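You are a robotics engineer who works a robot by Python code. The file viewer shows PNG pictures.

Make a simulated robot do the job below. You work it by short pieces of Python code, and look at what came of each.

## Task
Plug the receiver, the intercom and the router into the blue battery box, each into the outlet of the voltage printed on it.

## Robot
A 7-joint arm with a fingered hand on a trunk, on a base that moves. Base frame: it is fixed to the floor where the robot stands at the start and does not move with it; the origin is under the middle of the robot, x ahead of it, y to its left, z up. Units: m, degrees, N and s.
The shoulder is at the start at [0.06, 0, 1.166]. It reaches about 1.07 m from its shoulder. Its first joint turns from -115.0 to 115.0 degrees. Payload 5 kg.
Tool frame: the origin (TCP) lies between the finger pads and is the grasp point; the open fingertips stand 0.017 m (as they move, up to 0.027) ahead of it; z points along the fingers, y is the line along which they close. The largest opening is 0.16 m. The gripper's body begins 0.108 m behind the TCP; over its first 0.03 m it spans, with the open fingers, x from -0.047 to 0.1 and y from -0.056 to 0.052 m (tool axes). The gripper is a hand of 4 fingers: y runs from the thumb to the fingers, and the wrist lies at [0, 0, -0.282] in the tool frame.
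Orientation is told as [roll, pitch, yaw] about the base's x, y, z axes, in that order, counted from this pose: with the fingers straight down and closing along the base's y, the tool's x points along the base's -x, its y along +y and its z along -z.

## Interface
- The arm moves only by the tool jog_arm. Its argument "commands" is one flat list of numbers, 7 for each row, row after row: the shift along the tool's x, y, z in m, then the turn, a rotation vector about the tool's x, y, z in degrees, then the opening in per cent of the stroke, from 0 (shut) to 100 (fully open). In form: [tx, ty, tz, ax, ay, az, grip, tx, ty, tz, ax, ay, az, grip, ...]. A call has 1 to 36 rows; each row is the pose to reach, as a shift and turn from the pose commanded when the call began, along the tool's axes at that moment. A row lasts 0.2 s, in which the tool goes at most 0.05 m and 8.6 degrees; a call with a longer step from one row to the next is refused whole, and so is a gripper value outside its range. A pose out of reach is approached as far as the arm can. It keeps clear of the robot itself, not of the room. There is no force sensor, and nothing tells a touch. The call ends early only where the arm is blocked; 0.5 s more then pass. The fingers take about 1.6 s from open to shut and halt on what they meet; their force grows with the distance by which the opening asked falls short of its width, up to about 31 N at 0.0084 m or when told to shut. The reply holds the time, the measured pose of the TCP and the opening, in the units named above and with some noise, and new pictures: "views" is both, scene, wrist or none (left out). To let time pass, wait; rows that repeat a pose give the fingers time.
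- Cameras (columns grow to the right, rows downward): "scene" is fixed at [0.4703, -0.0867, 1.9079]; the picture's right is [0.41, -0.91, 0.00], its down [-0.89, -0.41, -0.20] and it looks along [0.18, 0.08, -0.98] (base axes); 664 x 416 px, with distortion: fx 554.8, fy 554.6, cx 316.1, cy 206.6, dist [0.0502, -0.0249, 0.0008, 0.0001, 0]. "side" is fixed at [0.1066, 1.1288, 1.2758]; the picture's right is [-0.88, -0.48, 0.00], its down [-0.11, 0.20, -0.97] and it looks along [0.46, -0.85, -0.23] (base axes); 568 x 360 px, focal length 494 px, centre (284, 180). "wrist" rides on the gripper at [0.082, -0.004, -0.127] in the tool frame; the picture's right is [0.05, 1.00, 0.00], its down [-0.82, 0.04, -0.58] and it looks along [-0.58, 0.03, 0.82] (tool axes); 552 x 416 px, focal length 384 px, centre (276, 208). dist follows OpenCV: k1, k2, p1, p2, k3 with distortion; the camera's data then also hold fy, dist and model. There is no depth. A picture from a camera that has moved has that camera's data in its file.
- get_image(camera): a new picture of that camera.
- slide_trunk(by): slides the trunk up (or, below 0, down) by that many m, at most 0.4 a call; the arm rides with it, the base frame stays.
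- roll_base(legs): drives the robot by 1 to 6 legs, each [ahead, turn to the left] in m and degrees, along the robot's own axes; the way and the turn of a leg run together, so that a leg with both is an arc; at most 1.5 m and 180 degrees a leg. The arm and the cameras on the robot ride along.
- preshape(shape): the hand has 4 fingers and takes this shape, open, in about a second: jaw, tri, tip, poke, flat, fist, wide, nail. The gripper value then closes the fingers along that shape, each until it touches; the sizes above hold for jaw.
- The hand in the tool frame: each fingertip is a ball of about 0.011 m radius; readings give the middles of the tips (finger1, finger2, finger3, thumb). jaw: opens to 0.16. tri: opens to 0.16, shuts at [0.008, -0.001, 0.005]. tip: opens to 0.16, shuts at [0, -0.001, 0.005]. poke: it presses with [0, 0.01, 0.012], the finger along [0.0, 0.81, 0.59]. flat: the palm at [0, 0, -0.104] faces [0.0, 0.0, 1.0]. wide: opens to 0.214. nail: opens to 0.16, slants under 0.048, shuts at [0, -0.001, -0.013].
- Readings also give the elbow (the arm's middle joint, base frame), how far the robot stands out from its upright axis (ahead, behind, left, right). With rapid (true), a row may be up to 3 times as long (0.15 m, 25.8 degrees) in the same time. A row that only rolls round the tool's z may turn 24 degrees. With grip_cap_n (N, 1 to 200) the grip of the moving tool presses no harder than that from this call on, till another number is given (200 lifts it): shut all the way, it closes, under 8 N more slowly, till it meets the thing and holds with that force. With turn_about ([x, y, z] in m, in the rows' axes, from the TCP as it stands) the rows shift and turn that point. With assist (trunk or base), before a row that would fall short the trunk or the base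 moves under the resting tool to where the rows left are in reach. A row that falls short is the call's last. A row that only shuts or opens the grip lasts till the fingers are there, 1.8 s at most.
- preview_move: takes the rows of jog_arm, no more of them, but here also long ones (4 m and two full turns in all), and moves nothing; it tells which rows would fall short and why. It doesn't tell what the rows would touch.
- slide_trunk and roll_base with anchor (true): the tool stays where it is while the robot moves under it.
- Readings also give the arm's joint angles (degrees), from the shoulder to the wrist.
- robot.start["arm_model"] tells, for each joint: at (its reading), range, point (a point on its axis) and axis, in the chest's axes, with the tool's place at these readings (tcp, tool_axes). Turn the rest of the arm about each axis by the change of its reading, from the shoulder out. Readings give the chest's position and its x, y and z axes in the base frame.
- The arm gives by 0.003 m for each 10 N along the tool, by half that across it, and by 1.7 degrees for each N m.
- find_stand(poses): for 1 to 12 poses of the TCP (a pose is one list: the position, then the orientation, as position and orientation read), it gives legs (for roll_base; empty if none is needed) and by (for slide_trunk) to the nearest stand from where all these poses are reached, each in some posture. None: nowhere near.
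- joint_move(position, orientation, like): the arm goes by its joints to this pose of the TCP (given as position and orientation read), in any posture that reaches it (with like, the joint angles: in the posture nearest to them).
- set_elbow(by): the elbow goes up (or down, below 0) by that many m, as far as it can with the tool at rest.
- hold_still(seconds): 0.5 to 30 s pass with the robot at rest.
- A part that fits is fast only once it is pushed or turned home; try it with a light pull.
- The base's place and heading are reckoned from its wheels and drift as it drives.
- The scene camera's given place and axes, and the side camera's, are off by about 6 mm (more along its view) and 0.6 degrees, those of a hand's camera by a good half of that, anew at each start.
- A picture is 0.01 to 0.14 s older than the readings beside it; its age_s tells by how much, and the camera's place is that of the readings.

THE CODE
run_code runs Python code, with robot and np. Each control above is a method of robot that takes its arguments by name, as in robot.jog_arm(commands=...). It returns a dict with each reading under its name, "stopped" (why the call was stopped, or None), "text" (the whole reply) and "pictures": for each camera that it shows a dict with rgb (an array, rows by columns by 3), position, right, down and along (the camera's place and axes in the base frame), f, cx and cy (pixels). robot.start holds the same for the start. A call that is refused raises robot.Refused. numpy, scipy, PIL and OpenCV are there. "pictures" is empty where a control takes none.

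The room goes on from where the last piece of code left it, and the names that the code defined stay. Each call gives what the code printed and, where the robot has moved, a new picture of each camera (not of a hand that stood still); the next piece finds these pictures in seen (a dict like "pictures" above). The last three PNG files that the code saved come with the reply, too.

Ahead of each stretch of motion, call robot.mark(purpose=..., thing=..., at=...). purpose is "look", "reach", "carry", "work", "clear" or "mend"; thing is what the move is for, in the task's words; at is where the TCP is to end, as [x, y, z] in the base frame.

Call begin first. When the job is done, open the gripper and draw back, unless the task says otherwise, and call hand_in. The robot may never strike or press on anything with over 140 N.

Request:
begin()

```text
The code runs in /workdir/runs/start0.
t: 0.0
position: [0.4217, 0.3448, 1.1683]
orientation: [0.1, 0.1, 0.1]
grip_width: 0.1602
shape: jaw
fingertips: [[0.0298, 0.0896, 0.0069], [-0.0003, 0.0898, 0.0067], [-0.0299, 0.09, 0.0076], [0.0001, -0.0926, 0.0041]]
joint angles: [-14.5, 13.2, 34.0, 97.2, -32.4, 85.3, -64.5]
elbow: [0.1704, 0.0524, 1.5365]
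trunk travel left (down, up): [-0.775, 0.215]
robot x, y, heading: [-0.0036, -0.0021, -0.1]
stands out: [0.483, 0.302, 0.448, 0.345]
chest position: [0.001, 0.0005, 1.1658]
chest axes: [[1.0, 0.0, 0.0], [0.0, 1.0, -0.0002], [0.0, 0.0002, 1.0]]
at 0 s; pictures: scene, wrist, side
```

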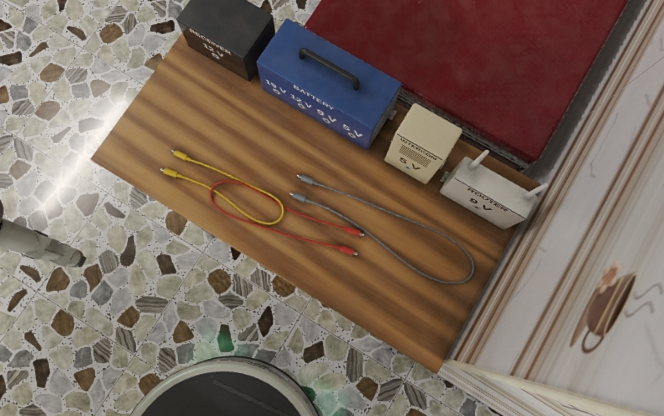

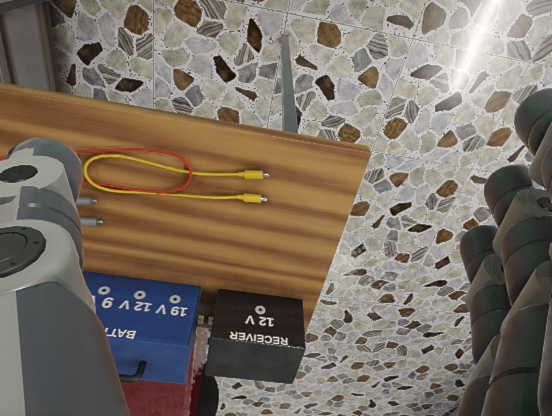

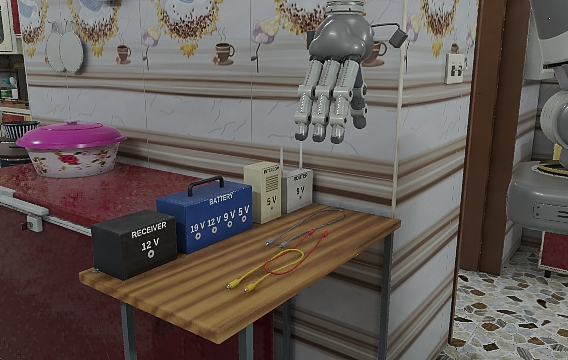

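```python
import os, json
from PIL import Image
import cv2
print(os.getcwd(), os.listdir('.'))
S=robot.start
for k,v in S.items():
    if k not in('pictures','text'): print(k,':',v)
for c,p in S['pictures'].items():
    print(c,{k:(v if k!='rgb' else v.shape) for k,v in p.items()})
def crop(p,x0,y0,x1,y1,s,name):
    im=p['rgb'] if isinstance(p,dict) else p
    Image.fromarray(np.asarray(im)[y0:y1,x0:x1].astype(np.uint8)).resize((int((x1-x0)*s),int((y1-y0)*s)),Image.BICUBIC).save(name)
P=S['pictures']
crop(P['scene'],140,0,560,300,3,'a.png')
crop(P['side'],70,130,420,350,4,'b.png')
crop(P['wrist'],60,130,400,400,4,'c.png')
```

```text
/workdir/runs/start0 ['now.json', '.link', '.new', '.mark', '.shown', 'printed.txt', 'pics']
stopped : None
t : 0.0
position : [0.4217, 0.3448, 1.1683]
orientation : [0.1, 0.1, 0.1]
grip_width : 0.1602
shape : jaw
fingertips : [[0.0298, 0.0896, 0.0069], [-0.0003, 0.0898, 0.0067], [-0.0299, 0.09, 0.0076], [0.0001, -0.0926, 0.0041]]
joint angles : [-14.5, 13.2, 34.0, 97.2, -32.4, 85.3, -64.5]
elbow : [0.1704, 0.0524, 1.5365]
trunk travel left (down, up) : [-0.775, 0.215]
robot x, y, heading : [-0.0036, -0.0021, -0.1]
stands out : [0.483, 0.302, 0.448, 0.345]
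chest position : [0.001, 0.0005, 1.1658]
chest axes : [[1.0, 0.0, 0.0], [0.0, 1.0, -0.0002], [0.0, 0.0002, 1.0]]
arm_model : {'at': [-14.54, 13.21, 34.0, 97.22, -32.44, 85.33, -64.52], 'range': [[-112.0, 112.0], [-18.0, 155.0], [-147.0, 147.0], [2.0, 147.0], [-164.0, 164.0], [-164.0, 164.0], [-172.0, 172.0]], 'point': [[0.06, -0.0002, -0.0999], [0.06, -0.0002, 0.0001], [0.0856, 0.0065, 0.1131], [0.1708, 0.0514, 0.3692], [0.2592, 0.1493, 0.3675], [0.4217, 0.3446, 0.2845], [0.4217, 0.3447, 0.2145]], 'axis': [[0.0, 0.0002, -1.0], [-0.2511, 0.968, 0.0001], [0.2211, 0.0572, 0.9736], [-0.7351, 0.6658, 0.1278], [0.608, 0.7309, -0.3102], [-0.3725, 0.7823, -0.4993], [0.0002, 0.0012, -1.0]], 'slides': [False, False, False, False, False, False, False], 'tcp': [0.4218, 0.345, 0.0028], 'tool_axes': [[-1.0, -0.0001, -0.0002], [-0.0001, 1.0, 0.0012], [0.0002, 0.0012, -1.0]]}
scene {'position': array([ 0.4703, -0.0867,  1.9079]), 'right': array([ 0.4145, -0.9101,  0.    ]), 'down': array([-0.8913, -0.4059, -0.2019]), 'along': array([ 0.1838,  0.0837, -0.9794]), 'f': 554.8, 'cx': 316.1, 'cy': 206.6, 'fy': 554.6, 'dist': array([ 0.0502, -0.0249,  0.0008,  0.0001,  0.    ]), 'model': 'radial', 'age_s': 0.084, 'rgb': (416, 664, 3)}
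wrist {'position': array([0.3393, 0.3394, 1.2975]), 'right': array([-0.0528,  0.9986,  0.0017]), 'down': array([0.8156, 0.0422, 0.577 ]), 'along': array([ 0.5761,  0.0318, -0.8167]), 'f': 384.1, 'cx': 276.0, 'cy': 208.0, 'age_s': 0.078, 'rgb': (416, 552, 3)}
side {'position': array([0.1066, 1.1288, 1.2758]), 'right': array([-0.8787, -0.4774,  0.    ]), 'down': array([-0.111 ,  0.2043, -0.9726]), 'along': array([ 0.4643, -0.8546, -0.2325]), 'f': 494.5, 'cx': 284.0, 'cy': 180.0, 'age_s': 0.086, 'rgb': (360, 568, 3)}
at 0 s; pictures: a.png, b.png, c.png
```

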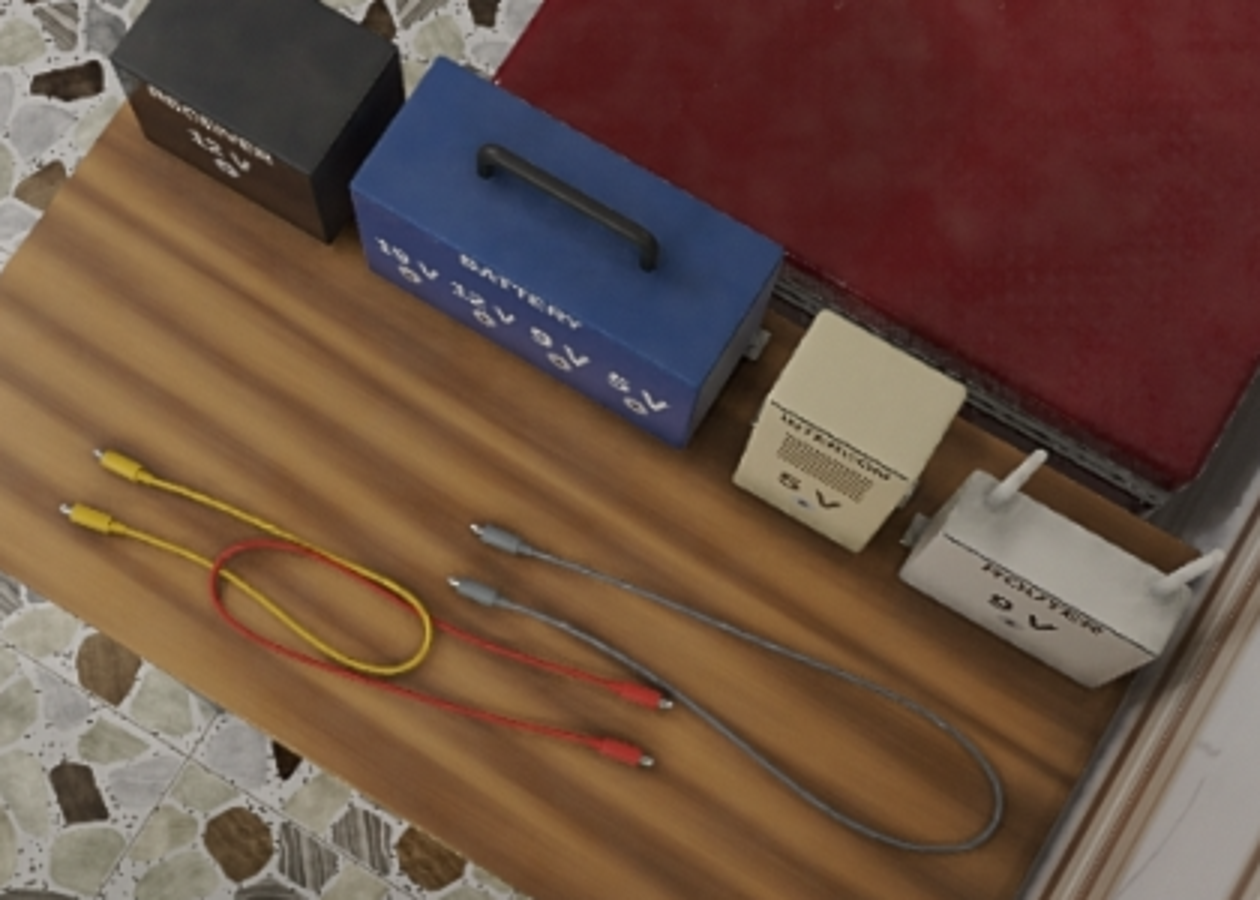

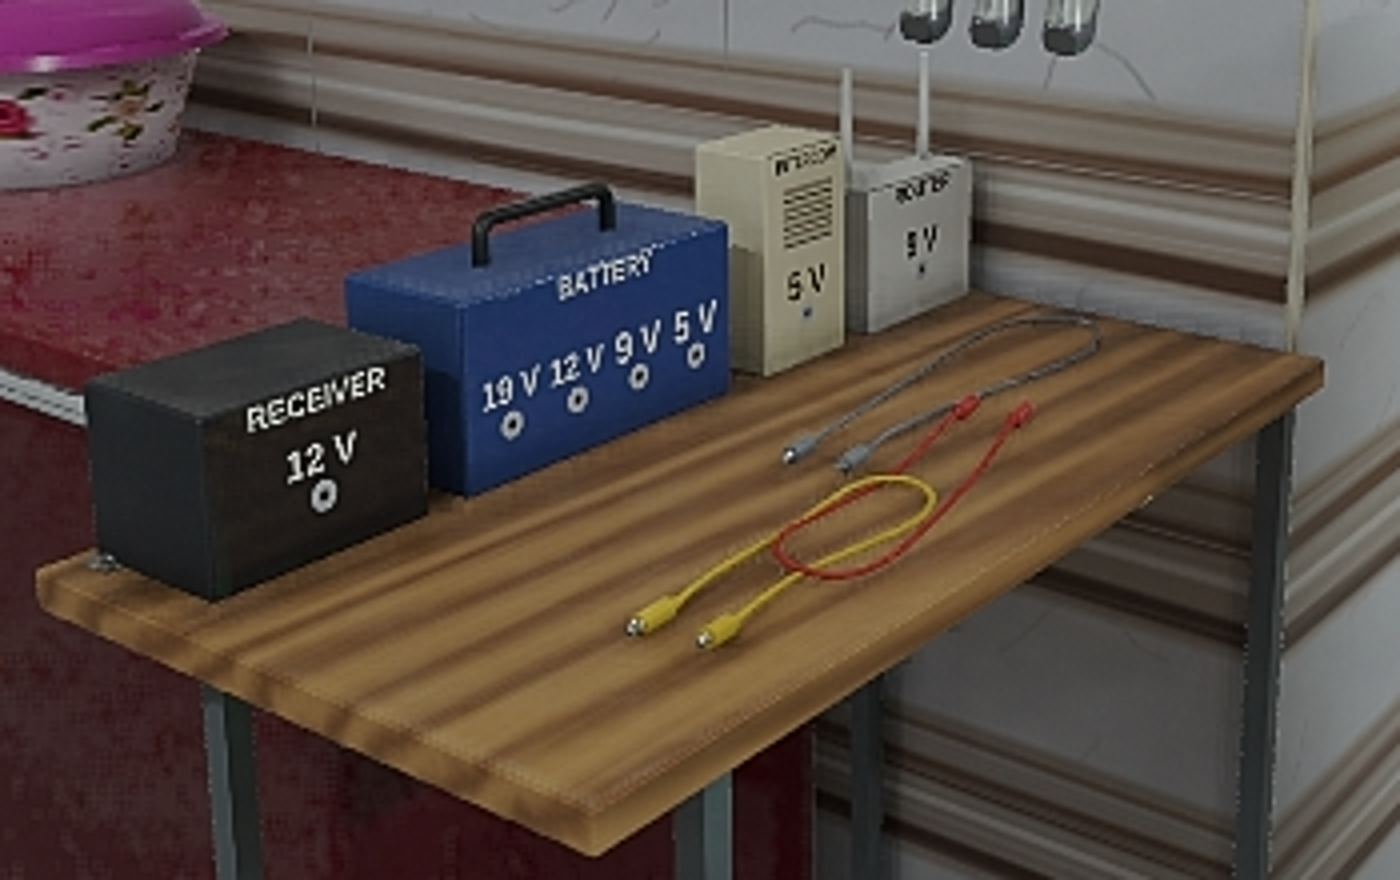

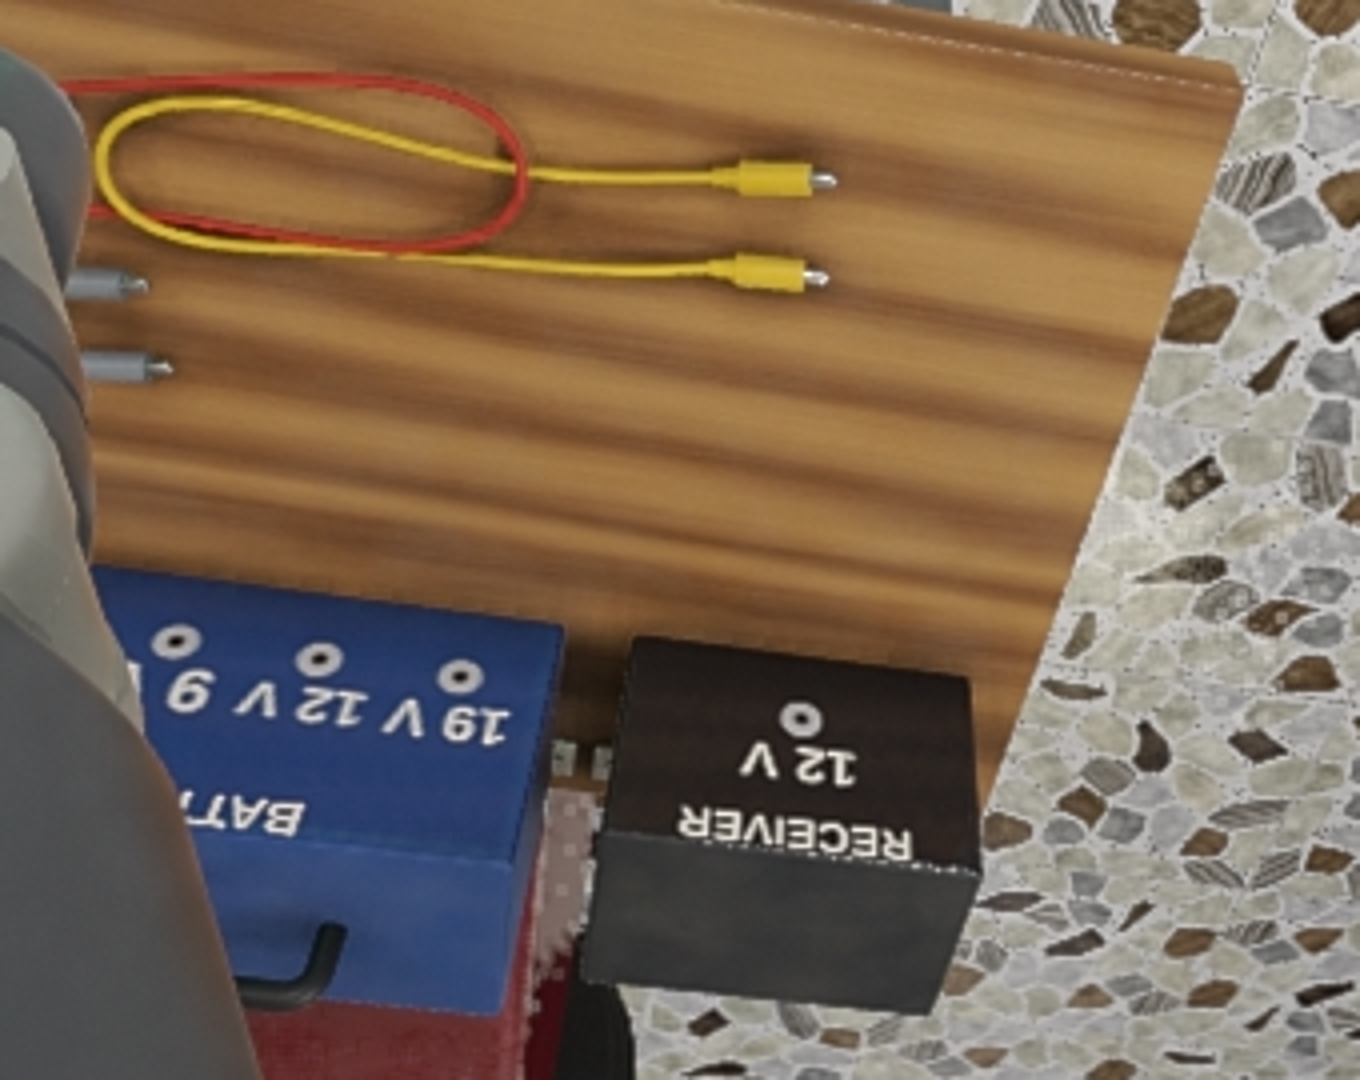

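```python
from scipy.spatial.transform import Rotation as Rot
from scipy.optimize import least_squares
np.set_printoptions(precision=4,suppress=True,linewidth=150)
def avg(cam,n=6):
    ps=[robot.get_image(camera=cam) for _ in range(n)]
    q=dict(ps[-1]['pictures'][cam])
    q['rgb']=np.mean([p['pictures'][cam]['rgb'].astype(float) for p in ps],0)
    for k in('position','right','down','along'):
        q[k]=np.mean([p['pictures'][cam][k] for p in ps],0)
    return q,ps
A0={}
for c in('scene','side','wrist'):
    A0[c],ps=avg(c,8)
    print(c,[p['pictures'][c]['position'] for p in ps[:3]])
print(ps[-1]['text'])
def zoom(p,x0,y0,x1,y1,s,name,step=10,pts=None,gain=1.0):
    im=np.clip(np.asarray(p['rgb'] if isinstance(p,dict) else p).astype(np.float32)*gain,0,255)
    W,H=int((x1-x0)*s),int((y1-y0)*s)
    M=np.array([[1/s,0,x0],[0,1/s,y0]],float)
    o=cv2.warpAffine(im,M,(W,H),flags=cv2.INTER_CUBIC|cv2.WARP_INVERSE_MAP)
    o=np.ascontiguousarray(np.clip(o,0,255).astype(np.uint8))
    if step:
        for x in range(int(np.ceil(x0/step)*step),int(x1),step):
            X=int((x-x0)*s); cv2.line(o,(X,0),(X,8),(0,255,0),1); cv2.putText(o,str(x),(X+2,18),0,0.4,(0,255,0),1)
        for y in range(int(np.ceil(y0/step)*step),int(y1),step):
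            Y=int((y-y0)*s); cv2.line(o,(0,Y),(8,Y),(0,255,0),1); cv2.putText(o,str(y),(10,Y+4),0,0.4,(0,255,0),1)
    if pts is not None:
        for u in pts:
            cv2.drawMarker(o,(int(round((u[0]-x0)*s)),int(round((u[1]-y0)*s))),(255,0,255),cv2.MARKER_CROSS,9,1)
    Image.fromarray(o).save(name)
    return o
zoom(A0['scene'],170,0,410,160,6,'a.png')
zoom(A0['scene'],370,90,560,240,7,'b.png')
zoom(A0['scene'],150,135,390,275,6,'c.png')
```

```text
scene [array([ 0.4703, -0.0867,  1.9079]), array([ 0.4703, -0.0867,  1.9079]), array([ 0.4703, -0.0867,  1.9079])]
side [array([0.1066, 1.1288, 1.2758]), array([0.1066, 1.1288, 1.2758]), array([0.1066, 1.1288, 1.2758])]
wrist [array([0.3393, 0.3394, 1.2975]), array([0.3393, 0.3394, 1.2975]), array([0.3393, 0.3394, 1.2975])]
taken
at 0 s; pictures: a.png, b.png, c.png
```

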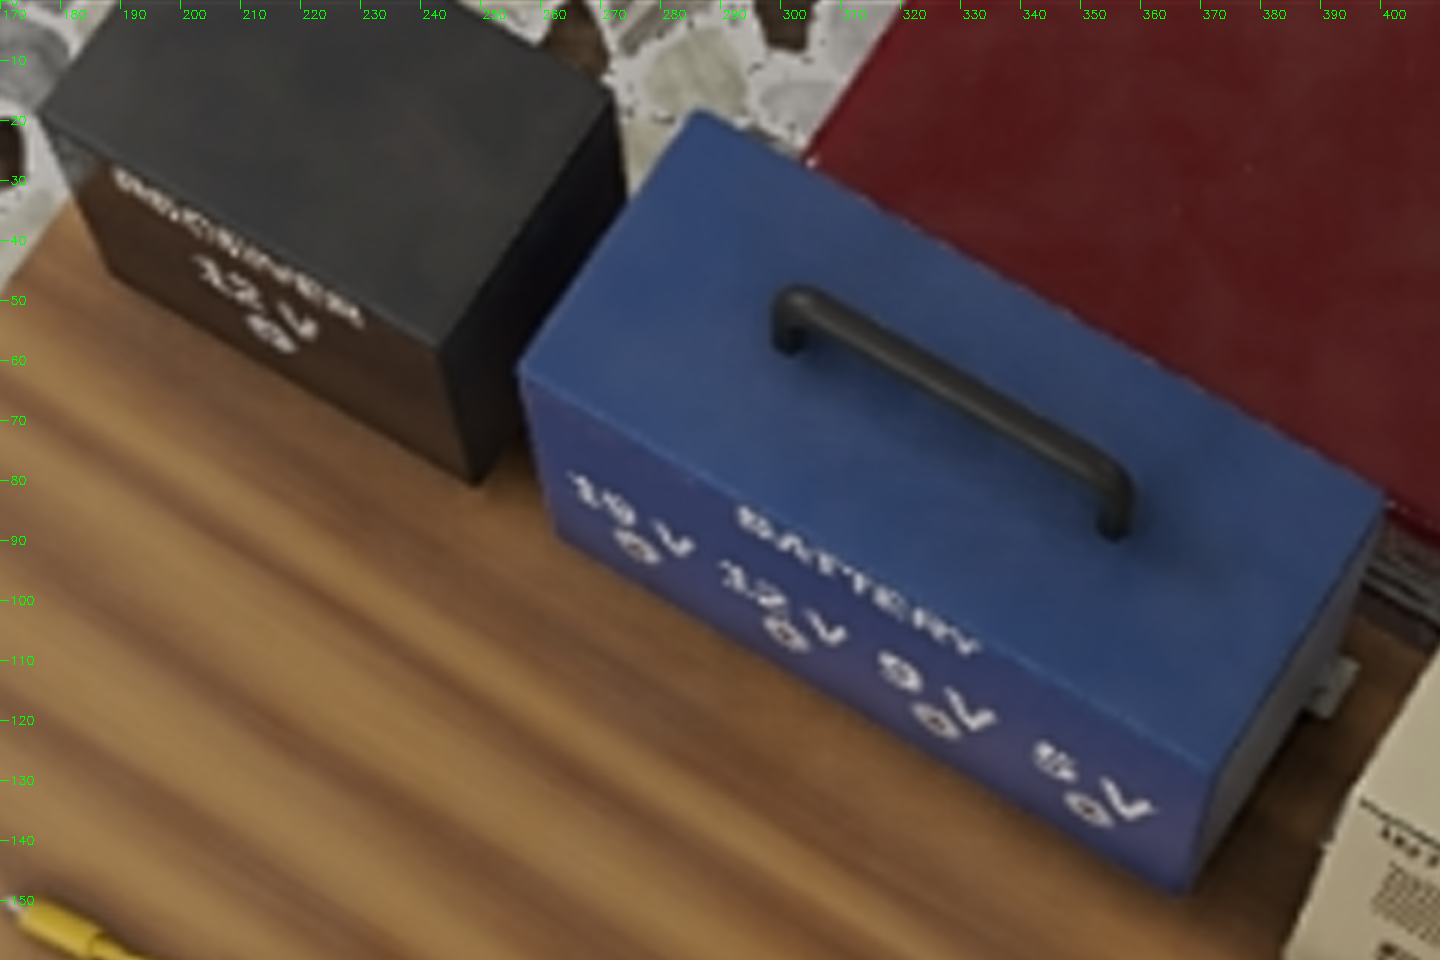

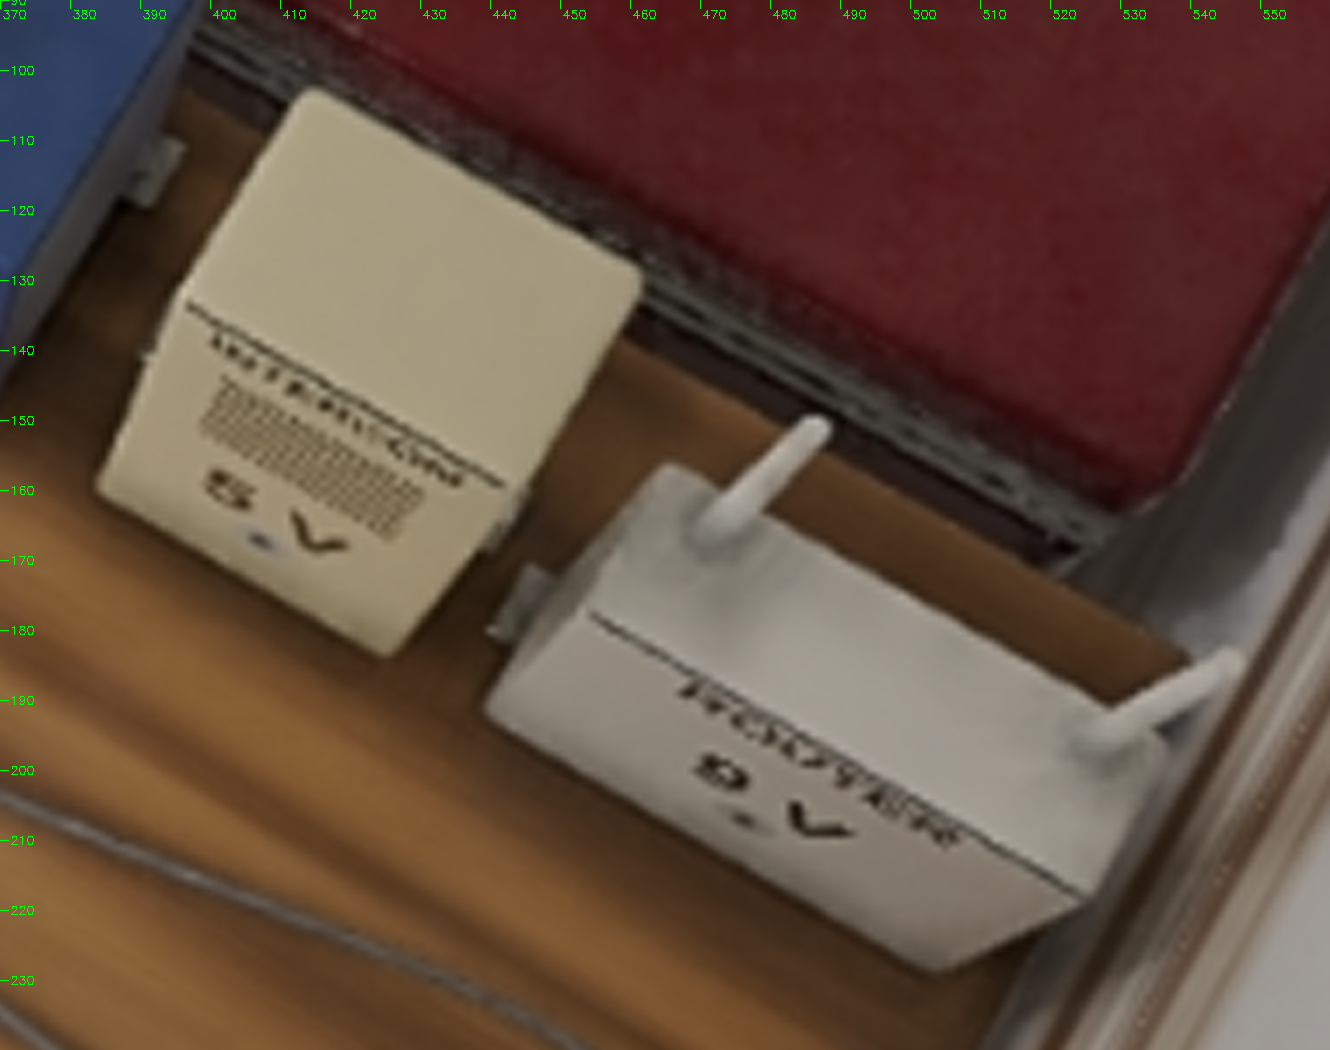

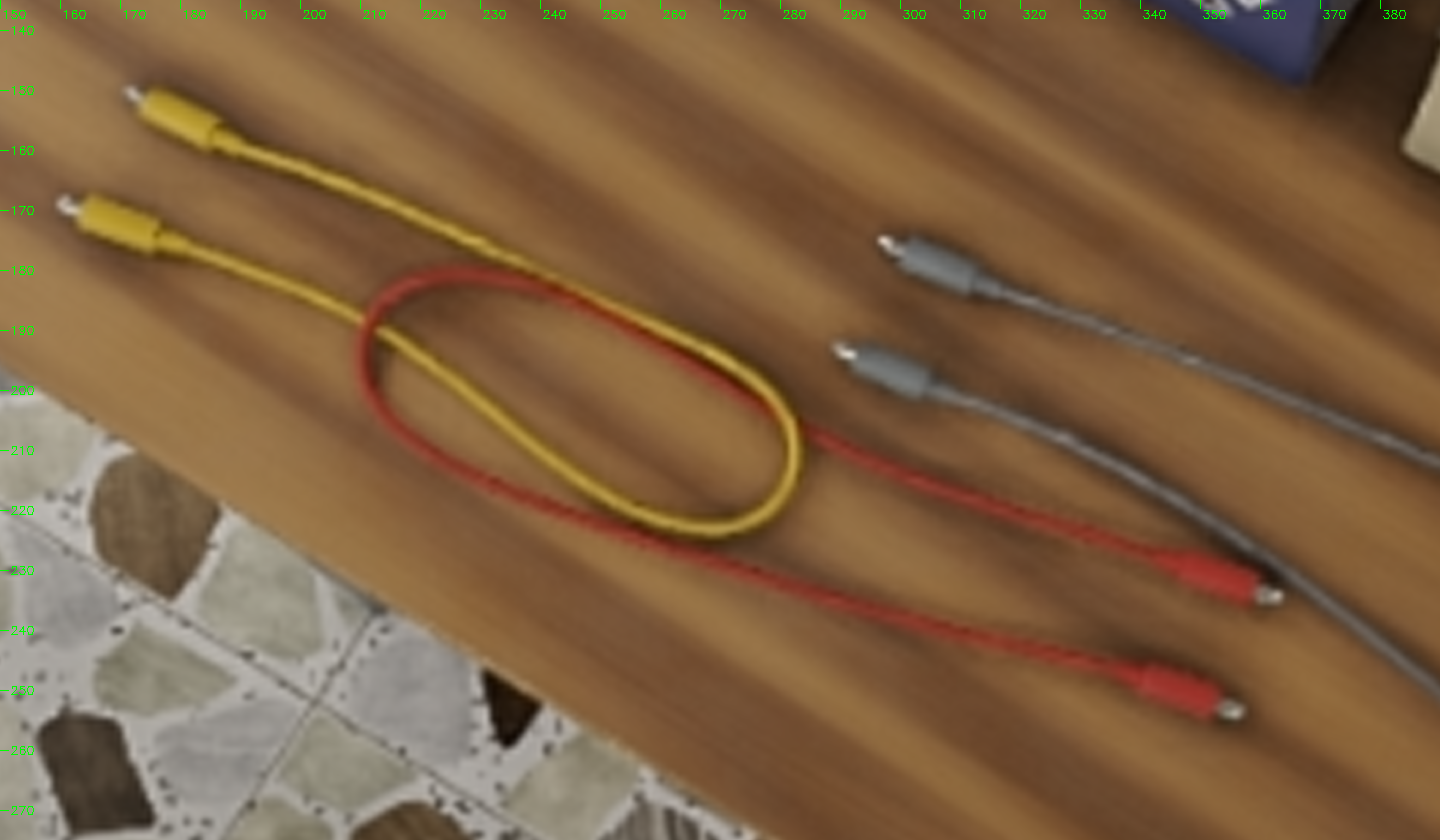

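```python
zoom(A0['side'],75,170,265,290,8,'a.png',gain=1.4)
zoom(A0['side'],215,150,410,300,7,'b.png',gain=1.4)
zoom(A0['wrist'],70,140,320,390,5,'c.png')
```

```text
at 0 s; pictures: a.png, b.png, c.png
```

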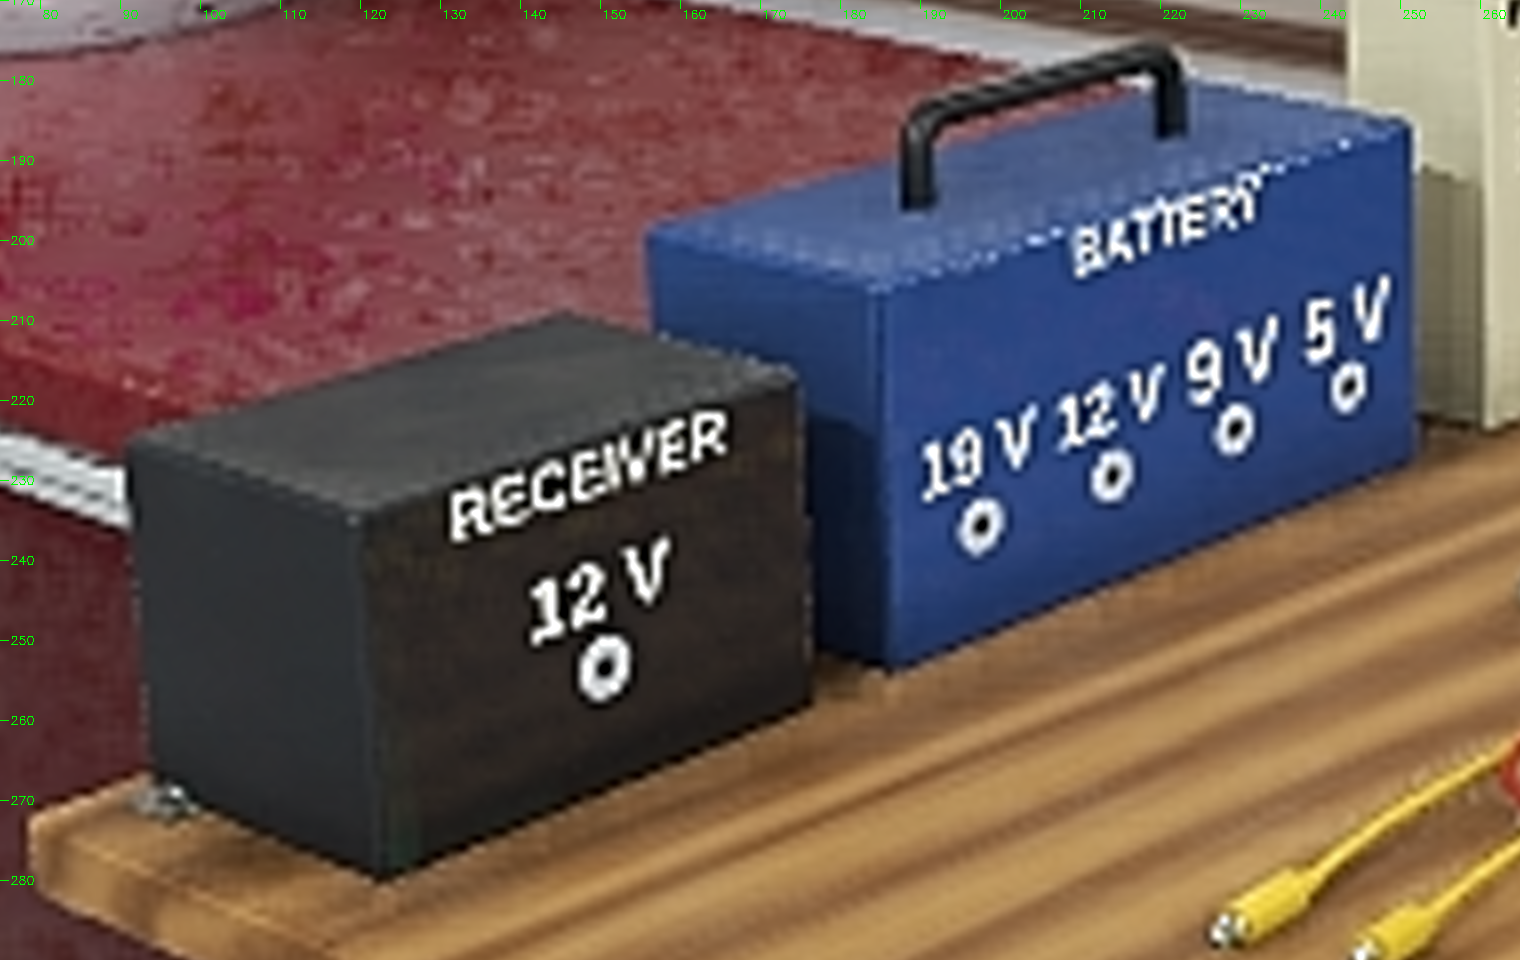

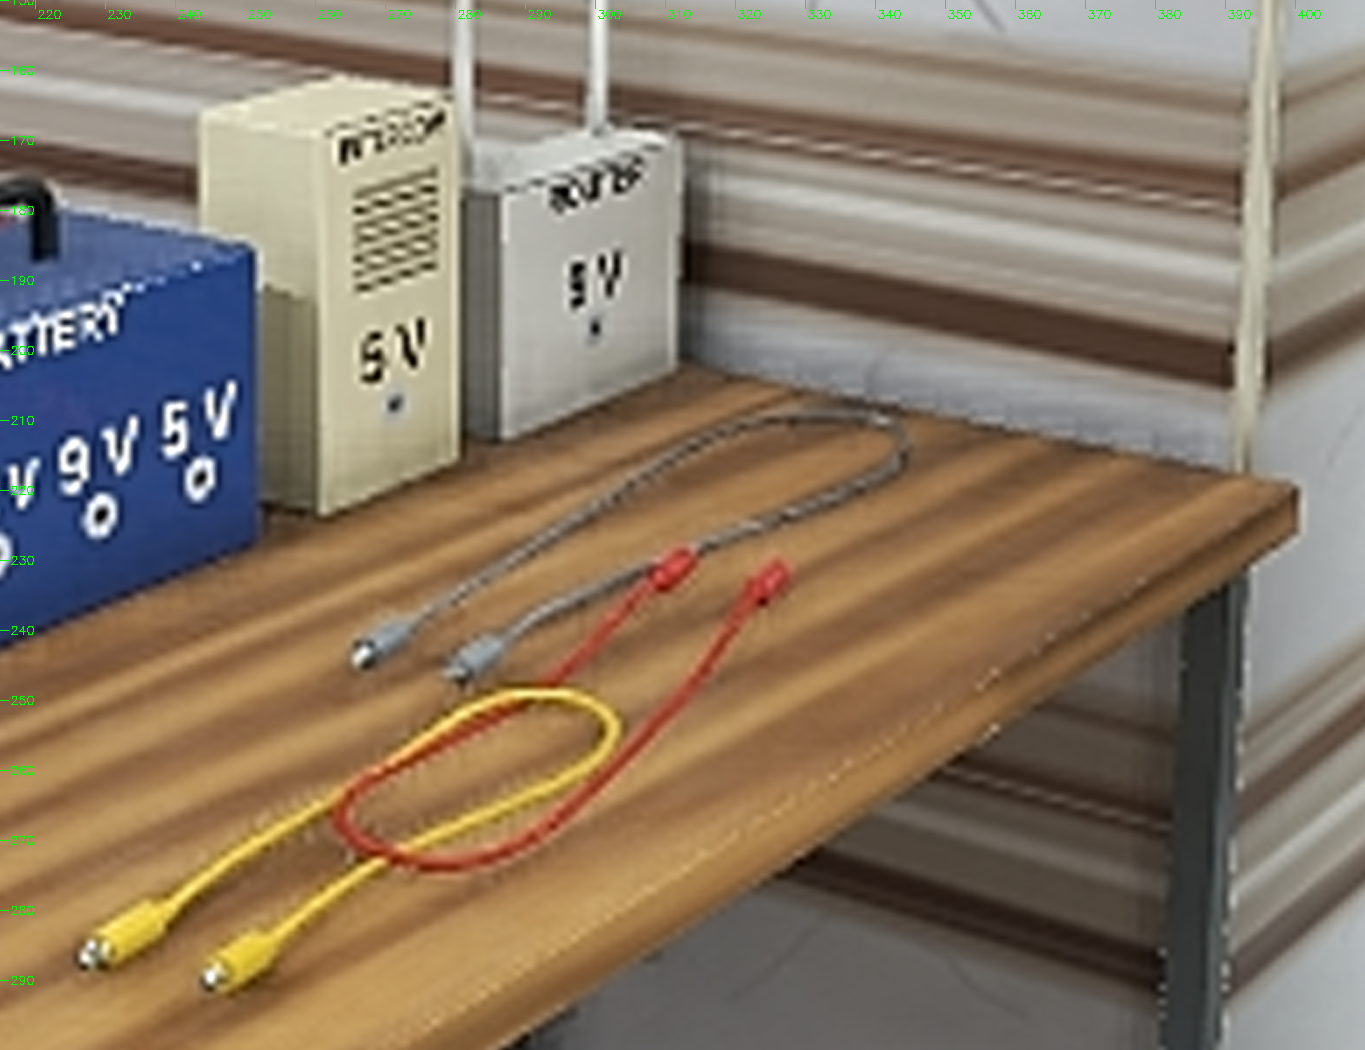

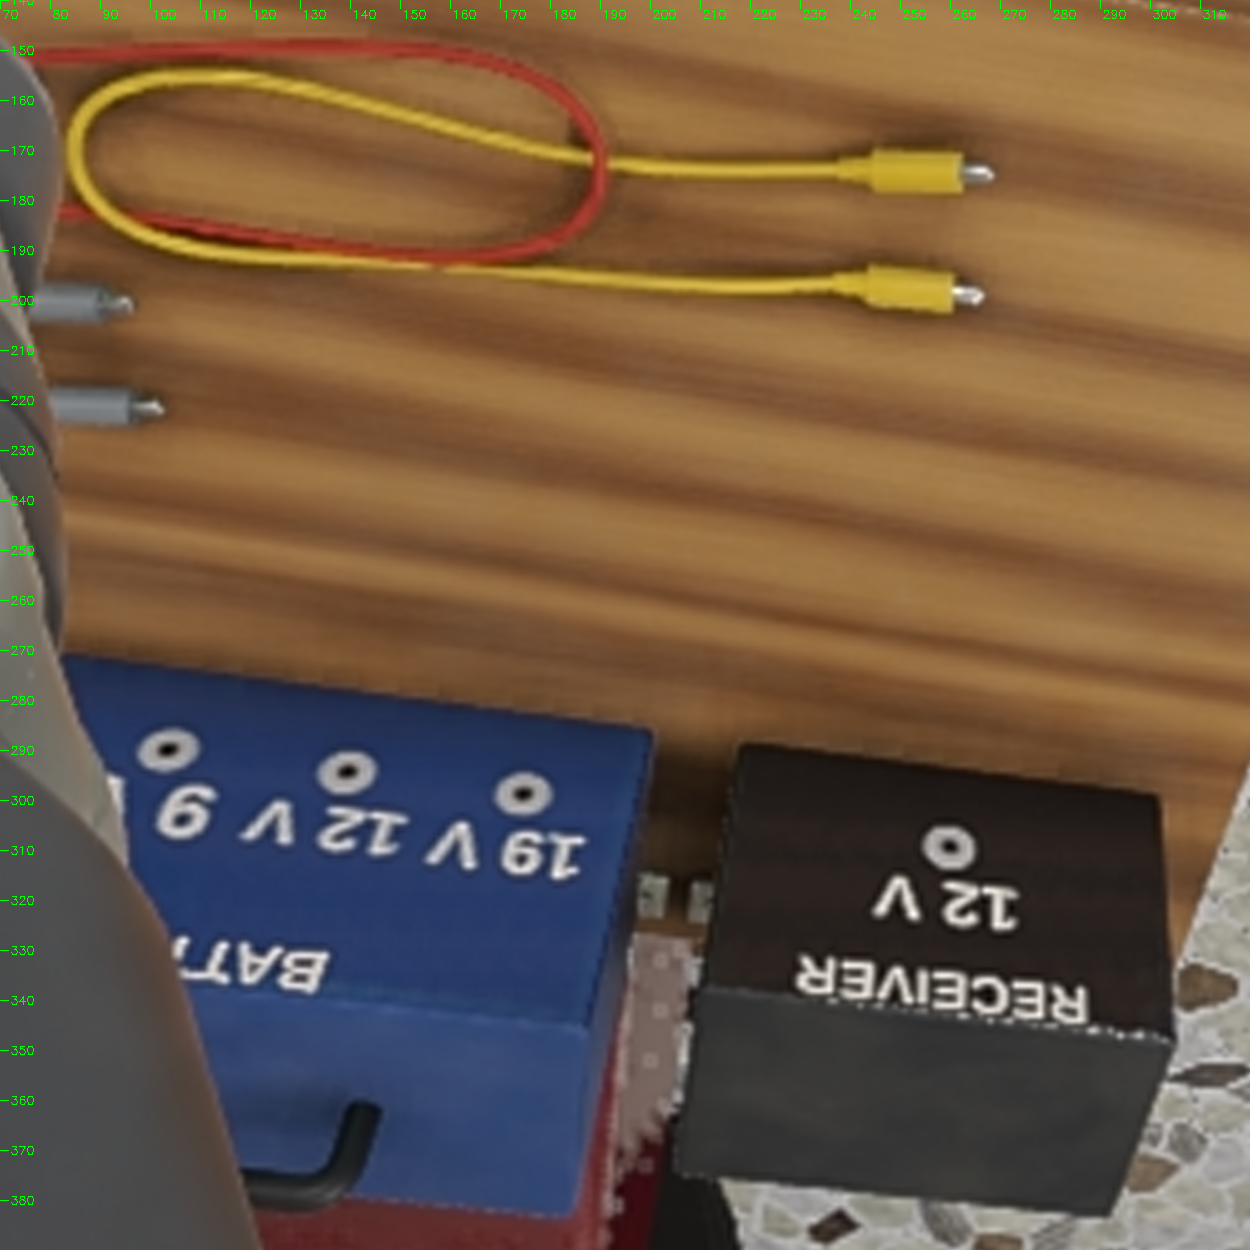

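```python
def camR(p): 
    R=np.array([p['right'],p['down'],p['along']],float).T
    U,_,Vt=np.linalg.svd(R); return U@Vt
def proj(p,X,d=None):
    X=np.atleast_2d(X); R=camR(p); c=np.array(p['position'],float)
    if d is not None:
        c=c+R@d[:3]; R=R@Rot.from_rotvec(d[3:]).as_matrix()
    Y=(X-c)@R; x=Y[:,0]/Y[:,2]; y=Y[:,1]/Y[:,2]
    if p.get('dist') is not None:
        k1,k2,p1,p2,k3=p['dist']; r2=x*x+y*y; g=1+k1*r2+k2*r2**2+k3*r2**3
        x,y=x*g+2*p1*x*y+p2*(r2+2*x*x), y*g+p1*(r2+2*y*y)+2*p2*x*y
    return np.c_[p['f']*x+p['cx']-0.5,p.get('fy',p['f'])*y+p['cy']-0.5]
def ray(p,uv,d=None):
    R=camR(p); c=np.array(p['position'],float)
    if d is not None:
        c=c+R@d[:3]; R=R@Rot.from_rotvec(d[3:]).as_matrix()
    x=(uv[0]+.5-p['cx'])/p['f']; y=(uv[1]+.5-p['cy'])/p.get('fy',p['f'])
    if p.get('dist') is not None:
        q=cv2.undistortPoints(np.array([[[x,y]]]),np.eye(3),np.array(p['dist']))[0,0]; x,y=q
    v=R@np.array([x,y,1.]); return c,v/np.linalg.norm(v)
def onz(p,uv,z,d=None):
    c,v=ray(p,uv,d); return c+v*(z-c[2])/v[2]
def tri(rs):
    M=sum(np.eye(3)-np.outer(v,v) for c,v in rs); b=sum((np.eye(3)-np.outer(v,v))@c for c,v in rs)
    return np.linalg.solve(M,b)
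O0={'scene':dict(rcv=(215.3,55.5),b19=(276.3,91.3),b12=(300.8,105.5),b9=(326,120),b5=(351.5,134.7),itc=(407.3,167.3),rtr=(476.4,207.3),
 bTFL=(256.3,61.7),bTFR=(372,128.7),bBFL=(263,89.7),bBFR=(367.3,149.5),bTBL=(286.2,17.8),rTFL=(176.3,18.8),rTFR=(243,58),rBFL=(188.3,45.3),rBFR=(249.3,81.2),rTBR=(272.5,15.3),
 iBFL=(383.6,160),iBFR=(425.4,184.1),oBFL=(439,191.6),oBFR=(503.9,229.1),yA=(180.2,154.7),yB=(169.8,172.3),gAt=(296.3,174.8),gBt=(289,192.8),rA=(353.2,231.5),rB=(346.5,250.3)),
'side':dict(rcv=(150.6,253.5),b19=(197.6,235.6),b12=(214,229.5),b9=(229.4,223.6),b5=(243.5,218.4),itc=(271.4,207.7),rtr=(300,196.9),
 bTFL=(185.3,206),bTFR=(251.5,185.3),bBFL=(186.3,254.3),bBFR=(252.1,227.4),bTBL=(155.6,199),rTFL=(120,234.5),rTFR=(175,216.6),rBFL=(122.6,280.4),rBFR=(176.6,258),rTBR=(145.9,208.9),
 iBFL=(261.1,223.9),iBFR=(280.7,215.9),oBFL=(286.9,213),oBFR=(311.9,202.6),yA=(233,282.7),yB=(250.1,286.4),rA=(311.3,231.3),rB=(324.9,233.3),gAt=(266.4,243.9),gBt=(280,246)),
'wrist':dict(rcv=(259.8,309.4),b19=(174.6,298.8),b12=(139.4,294.4),b9=(103.6,290),bBFL=(201,286.2),bTFL=(187.6,345.4),bTBL=(185,383.4),rBFR=(218.2,288.6),rBFL=(302,299.2),rTFL=(305,348.4),rTFR=(210,337.4),rTBR=(204.6,374.4),
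 yA=(251.8,197.6),yB=(253.4,174.4),gAt=(103,221.8),gBt=(96.6,201))}
names=list(O0['scene']); cams=['scene','side','wrist']
X0=np.array([tri([ray(A0[c],O0[c][n]) for c in cams if n in O0[c]]) for n in names])
sig={'scene':np.r_[.004,.004,.007,[np.radians(.4)]*3],'side':np.r_[.004,.004,.007,[np.radians(.4)]*3],'wrist':np.r_[.002,.002,.003,[np.radians(.25)]*3]}
socks=['rcv','b19','b12','b9','b5','itc','rtr']
def res(x):
    D=x[:18].reshape(3,6); X=dict(zip(names,x[19:].reshape(-1,3))); zt=x[18]; r=[]
    for i,c in enumerate(cams):
        r+=list(D[i]/sig[c])
        for n,u in O0[c].items(): r+=list((proj(A0[c],X[n],D[i])[0]-u)/(0.25 if n in socks else 0.6))
    for n in names:
        if 'BF' in n: r.append((X[n][2]-zt)/.0005)
    for n in('b12','b9','b5'): r.append((X[n][2]-X['b19'][2])/.0002)
    for n in('yB','rA','rB','gAt','gBt'): r.append((X[n][2]-X['yA'][2])/.0005)
    return np.array(r)
s=least_squares(res,np.r_[np.zeros(18),0.9,X0.ravel()])
DC=dict(zip(cams,s.x[:18].reshape(3,6))); XP=dict(zip(names,s.x[19:].reshape(-1,3))); ZT=s.x[18]
print('rms',np.sqrt(np.mean(s.fun**2)),'table',ZT)
for c in cams: print(c,DC[c][:3],np.degrees(DC[c][3:]))
C=np.linalg.inv(s.jac.T@s.jac); sd=np.sqrt(np.diag(C))[19:].reshape(-1,3)
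for n,x0,e in zip(names,X0,sd): print(n,XP[n],x0,e)
```

```text
rms 0.39727158172398813 table 0.8073350855865806
scene [-0.0037 -0.0015 -0.0008] [ 0.4379 -0.3034  0.2631]
side [ 0.0008  0.0023 -0.0039] [ 0.1154  0.0709 -0.2201]
wrist [-0.0013  0.0005 -0.0002] [ 0.0492 -0.1601 -0.1027]
rcv [0.8812 0.3381 0.845 ] [0.8811 0.3349 0.8421] [0.0043 0.0029 0.0045]
b19 [0.8617 0.1896 0.8449] [0.863  0.1856 0.8409] [0.0043 0.0031 0.0044]
b12 [0.8539 0.1305 0.8449] [0.8558 0.1261 0.8405] [0.0043 0.0032 0.0044]
b9 [0.8463 0.071  0.8449] [0.8485 0.066  0.8402] [0.0043 0.0034 0.0044]
b5 [0.8389 0.0116 0.8449] [0.8408 0.0026 0.8397] [0.0043 0.0036 0.0044]
itc [ 0.8216 -0.1167  0.8452] [ 0.8239 -0.1265  0.8402] [0.0044 0.0042 0.0046]
rtr [ 0.8014 -0.2698  0.8452] [ 0.8044 -0.2808  0.8398] [0.0046 0.0051 0.0048]
bTFL [0.8676 0.2274 0.9323] [0.8681 0.2238 0.9291] [0.0042 0.003  0.0041]
bTFR [ 0.8345 -0.0262  0.9332] [ 0.8364 -0.0347  0.929 ] [0.0043 0.0037 0.0044]
bBFL [0.868  0.228  0.8072] [0.8696 0.224  0.8024] [0.0045 0.0031 0.0047]
bBFR [ 0.8356 -0.0278  0.8073] [ 0.8378 -0.0374  0.8014] [0.0046 0.004  0.0048]
bTBL [0.9743 0.2144 0.9325] [0.9748 0.2111 0.9295] [0.0049 0.0032 0.0043]
rTFL [0.8922 0.4151 0.9135] [0.8911 0.412  0.9114] [0.0043 0.003  0.0042]
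rTFR [0.8719 0.2599 0.9134] [0.8724 0.2565 0.9103] [0.0043 0.0029 0.0042]
rBFL [0.8928 0.4163 0.8073] [0.8921 0.4132 0.8049] [0.0045 0.0031 0.0047]
rBFR [0.8725 0.2605 0.8074] [0.873  0.257  0.8043] [0.0045 0.0031 0.0047]
rTBR [0.9777 0.246  0.9135] [0.978  0.2429 0.9107] [0.0049 0.0032 0.0044]
iBFL [ 0.8286 -0.0674  0.8073] [ 0.831  -0.0772  0.8016] [0.0046 0.0042 0.0048]
iBFR [ 0.8161 -0.165   0.8073] [ 0.8188 -0.1756  0.8013] [0.0046 0.0047 0.0048]
oBFL [ 0.8123 -0.1964  0.8074] [ 0.8143 -0.2069  0.8031] [0.0047 0.0048 0.0048]
oBFR [ 0.7934 -0.3422  0.8074] [ 0.7958 -0.3537  0.8033] [0.0048 0.0057 0.0048]
yA [0.6656 0.3187 0.8128] [0.6663 0.3148 0.8087] [0.0034 0.0027 0.0044]
yB [0.6236 0.32   0.8131] [0.6234 0.316  0.8109] [0.0032 0.0026 0.0044]
gAt [0.7239 0.0829 0.8128] [0.7259 0.0771 0.8072] [0.0038 0.0033 0.0044]
gBt [0.6839 0.0811 0.8129] [0.6858 0.075  0.8075] [0.0037 0.0033 0.0044]
rA [ 0.6647 -0.0697  0.8127] [ 0.6669 -0.0806  0.8055] [0.0038 0.004  0.0044]
rB [ 0.6245 -0.0727  0.8127] [ 0.6264 -0.0838  0.8056] [0.0037 0.004  0.0044]
at 0 s; pictures: none, as the robot has not moved
```

```python
zoom(A0['side'],270,0,430,160,6,'a.png',gain=1.4)
def sc(uv,z=None): return onz(A0['scene'],uv,ZT+0.002 if z is None else z,DC['scene'])
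def ortho(p,d,z,x0,x1,y0,y1,res=0.0007):
    xs=np.arange(x1,x0,-res); ys=np.arange(y1,y0,-res)
    G=np.stack(np.meshgrid(xs,ys,indexing='ij'),-1).reshape(-1,2)
    uv=proj(p,np.c_[G,np.full(len(G),z)],d).reshape(len(xs),len(ys),2).astype(np.float32)
    o=cv2.remap(np.asarray(p['rgb'],np.float32),uv[...,0],uv[...,1],cv2.INTER_CUBIC)
    o=np.ascontiguousarray(np.clip(o*1.2,0,255).astype(np.uint8))
    for x in np.arange(np.ceil(x0*20)/20,x1,.05):
        Y=int((x1-x)/res); cv2.line(o,(0,Y),(12,Y),(0,255,0),1); cv2.putText(o,'%.2f'%x,(14,Y+4),0,.45,(0,255,0),1)
    for y in np.arange(np.ceil(y0*20)/20,y1,.05):
        X=int((y1-y)/res); cv2.line(o,(X,0),(X,12),(0,255,0),1); cv2.putText(o,'%.2f'%y,(X-14,26),0,.45,(0,255,0),1)
    return o
Image.fromarray(ortho(A0['scene'],DC['scene'],ZT+.003,0.40,1.0,-0.5,0.5)).save('b.png')
cz=lambda L:[(150+x/6,135+y/6) for x,y in L]
yel=cz([(215,135),(350,187),(540,272),(720,355),(780,410),(793,470),(760,517),(700,527),(620,505),(520,435),(390,335),(280,282),(160,238)])
red=cz([(1180,565),(1000,507),(820,437),(680,360),(560,295),(470,273),(400,290),(365,350),(385,420),(480,480),(700,552),(900,620),(1140,680)])
gry=[(x/3+140,y/3) for x,y in [(520,545),(650,592),(800,655),(920,715),(985,765),(1000,810),(970,845),(910,845),(820,805),(700,715),(600,645),(495,600)]]
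for L in(yel,red,gry):
    Q=np.array([sc(u) for u in L]); print(np.linalg.norm(np.diff(Q,axis=0),axis=1).sum())
print('wall',sc((515,232),ZT),sc((450,358),ZT),'table corners',sc((91,159),ZT),sc((437,373),ZT))
for a,b in(('rcv','b12'),('itc','b5'),('rtr','b9')): print(a,np.linalg.norm(XP[a]-XP[b]))
print('intercom top',tri([ray(A0['scene'],(396,132.5),DC['scene']),ray(A0['side'],(260.6,168.3),DC['side'])]))
print('router top',tri([ray(A0['scene'],(453.5,177.5),DC['scene']),ray(A0['side'],(286.7,177.5),DC['side'])]))
w=lambda uv:onz(A0['wrist'],uv,ZT+.006,DC['wrist'])
print(w((237.5,174)),w((244.4,174.1)),w((262.5,174.5)),w((268.7,174.7)))
print('dia px',8.6*np.dot(w((253,174))-A0['wrist']['position'],A0['wrist']['along'])/384)
```

```text
0.49443003011745423
0.6068571535204371
0.7637375555608429
wall [ 0.7973 -0.3638  0.8073] [ 0.5177 -0.3345  0.8073] table corners [0.5832 0.4828 0.8073] [ 0.482  -0.3221  0.8073]
rcv 0.2094415683065036
itc 0.12946157211097362
rtr 0.34375192890163553
intercom top [ 0.8301 -0.0699  0.975 ]
router top [ 0.8125 -0.1981  0.9237]
[0.6244 0.297  0.8133] [0.624  0.307  0.8133] [0.6233 0.3333 0.8133] [0.6231 0.3423 0.8133]
dia px 0.01250441375812561
at 0 s; pictures: a.png, b.png
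```

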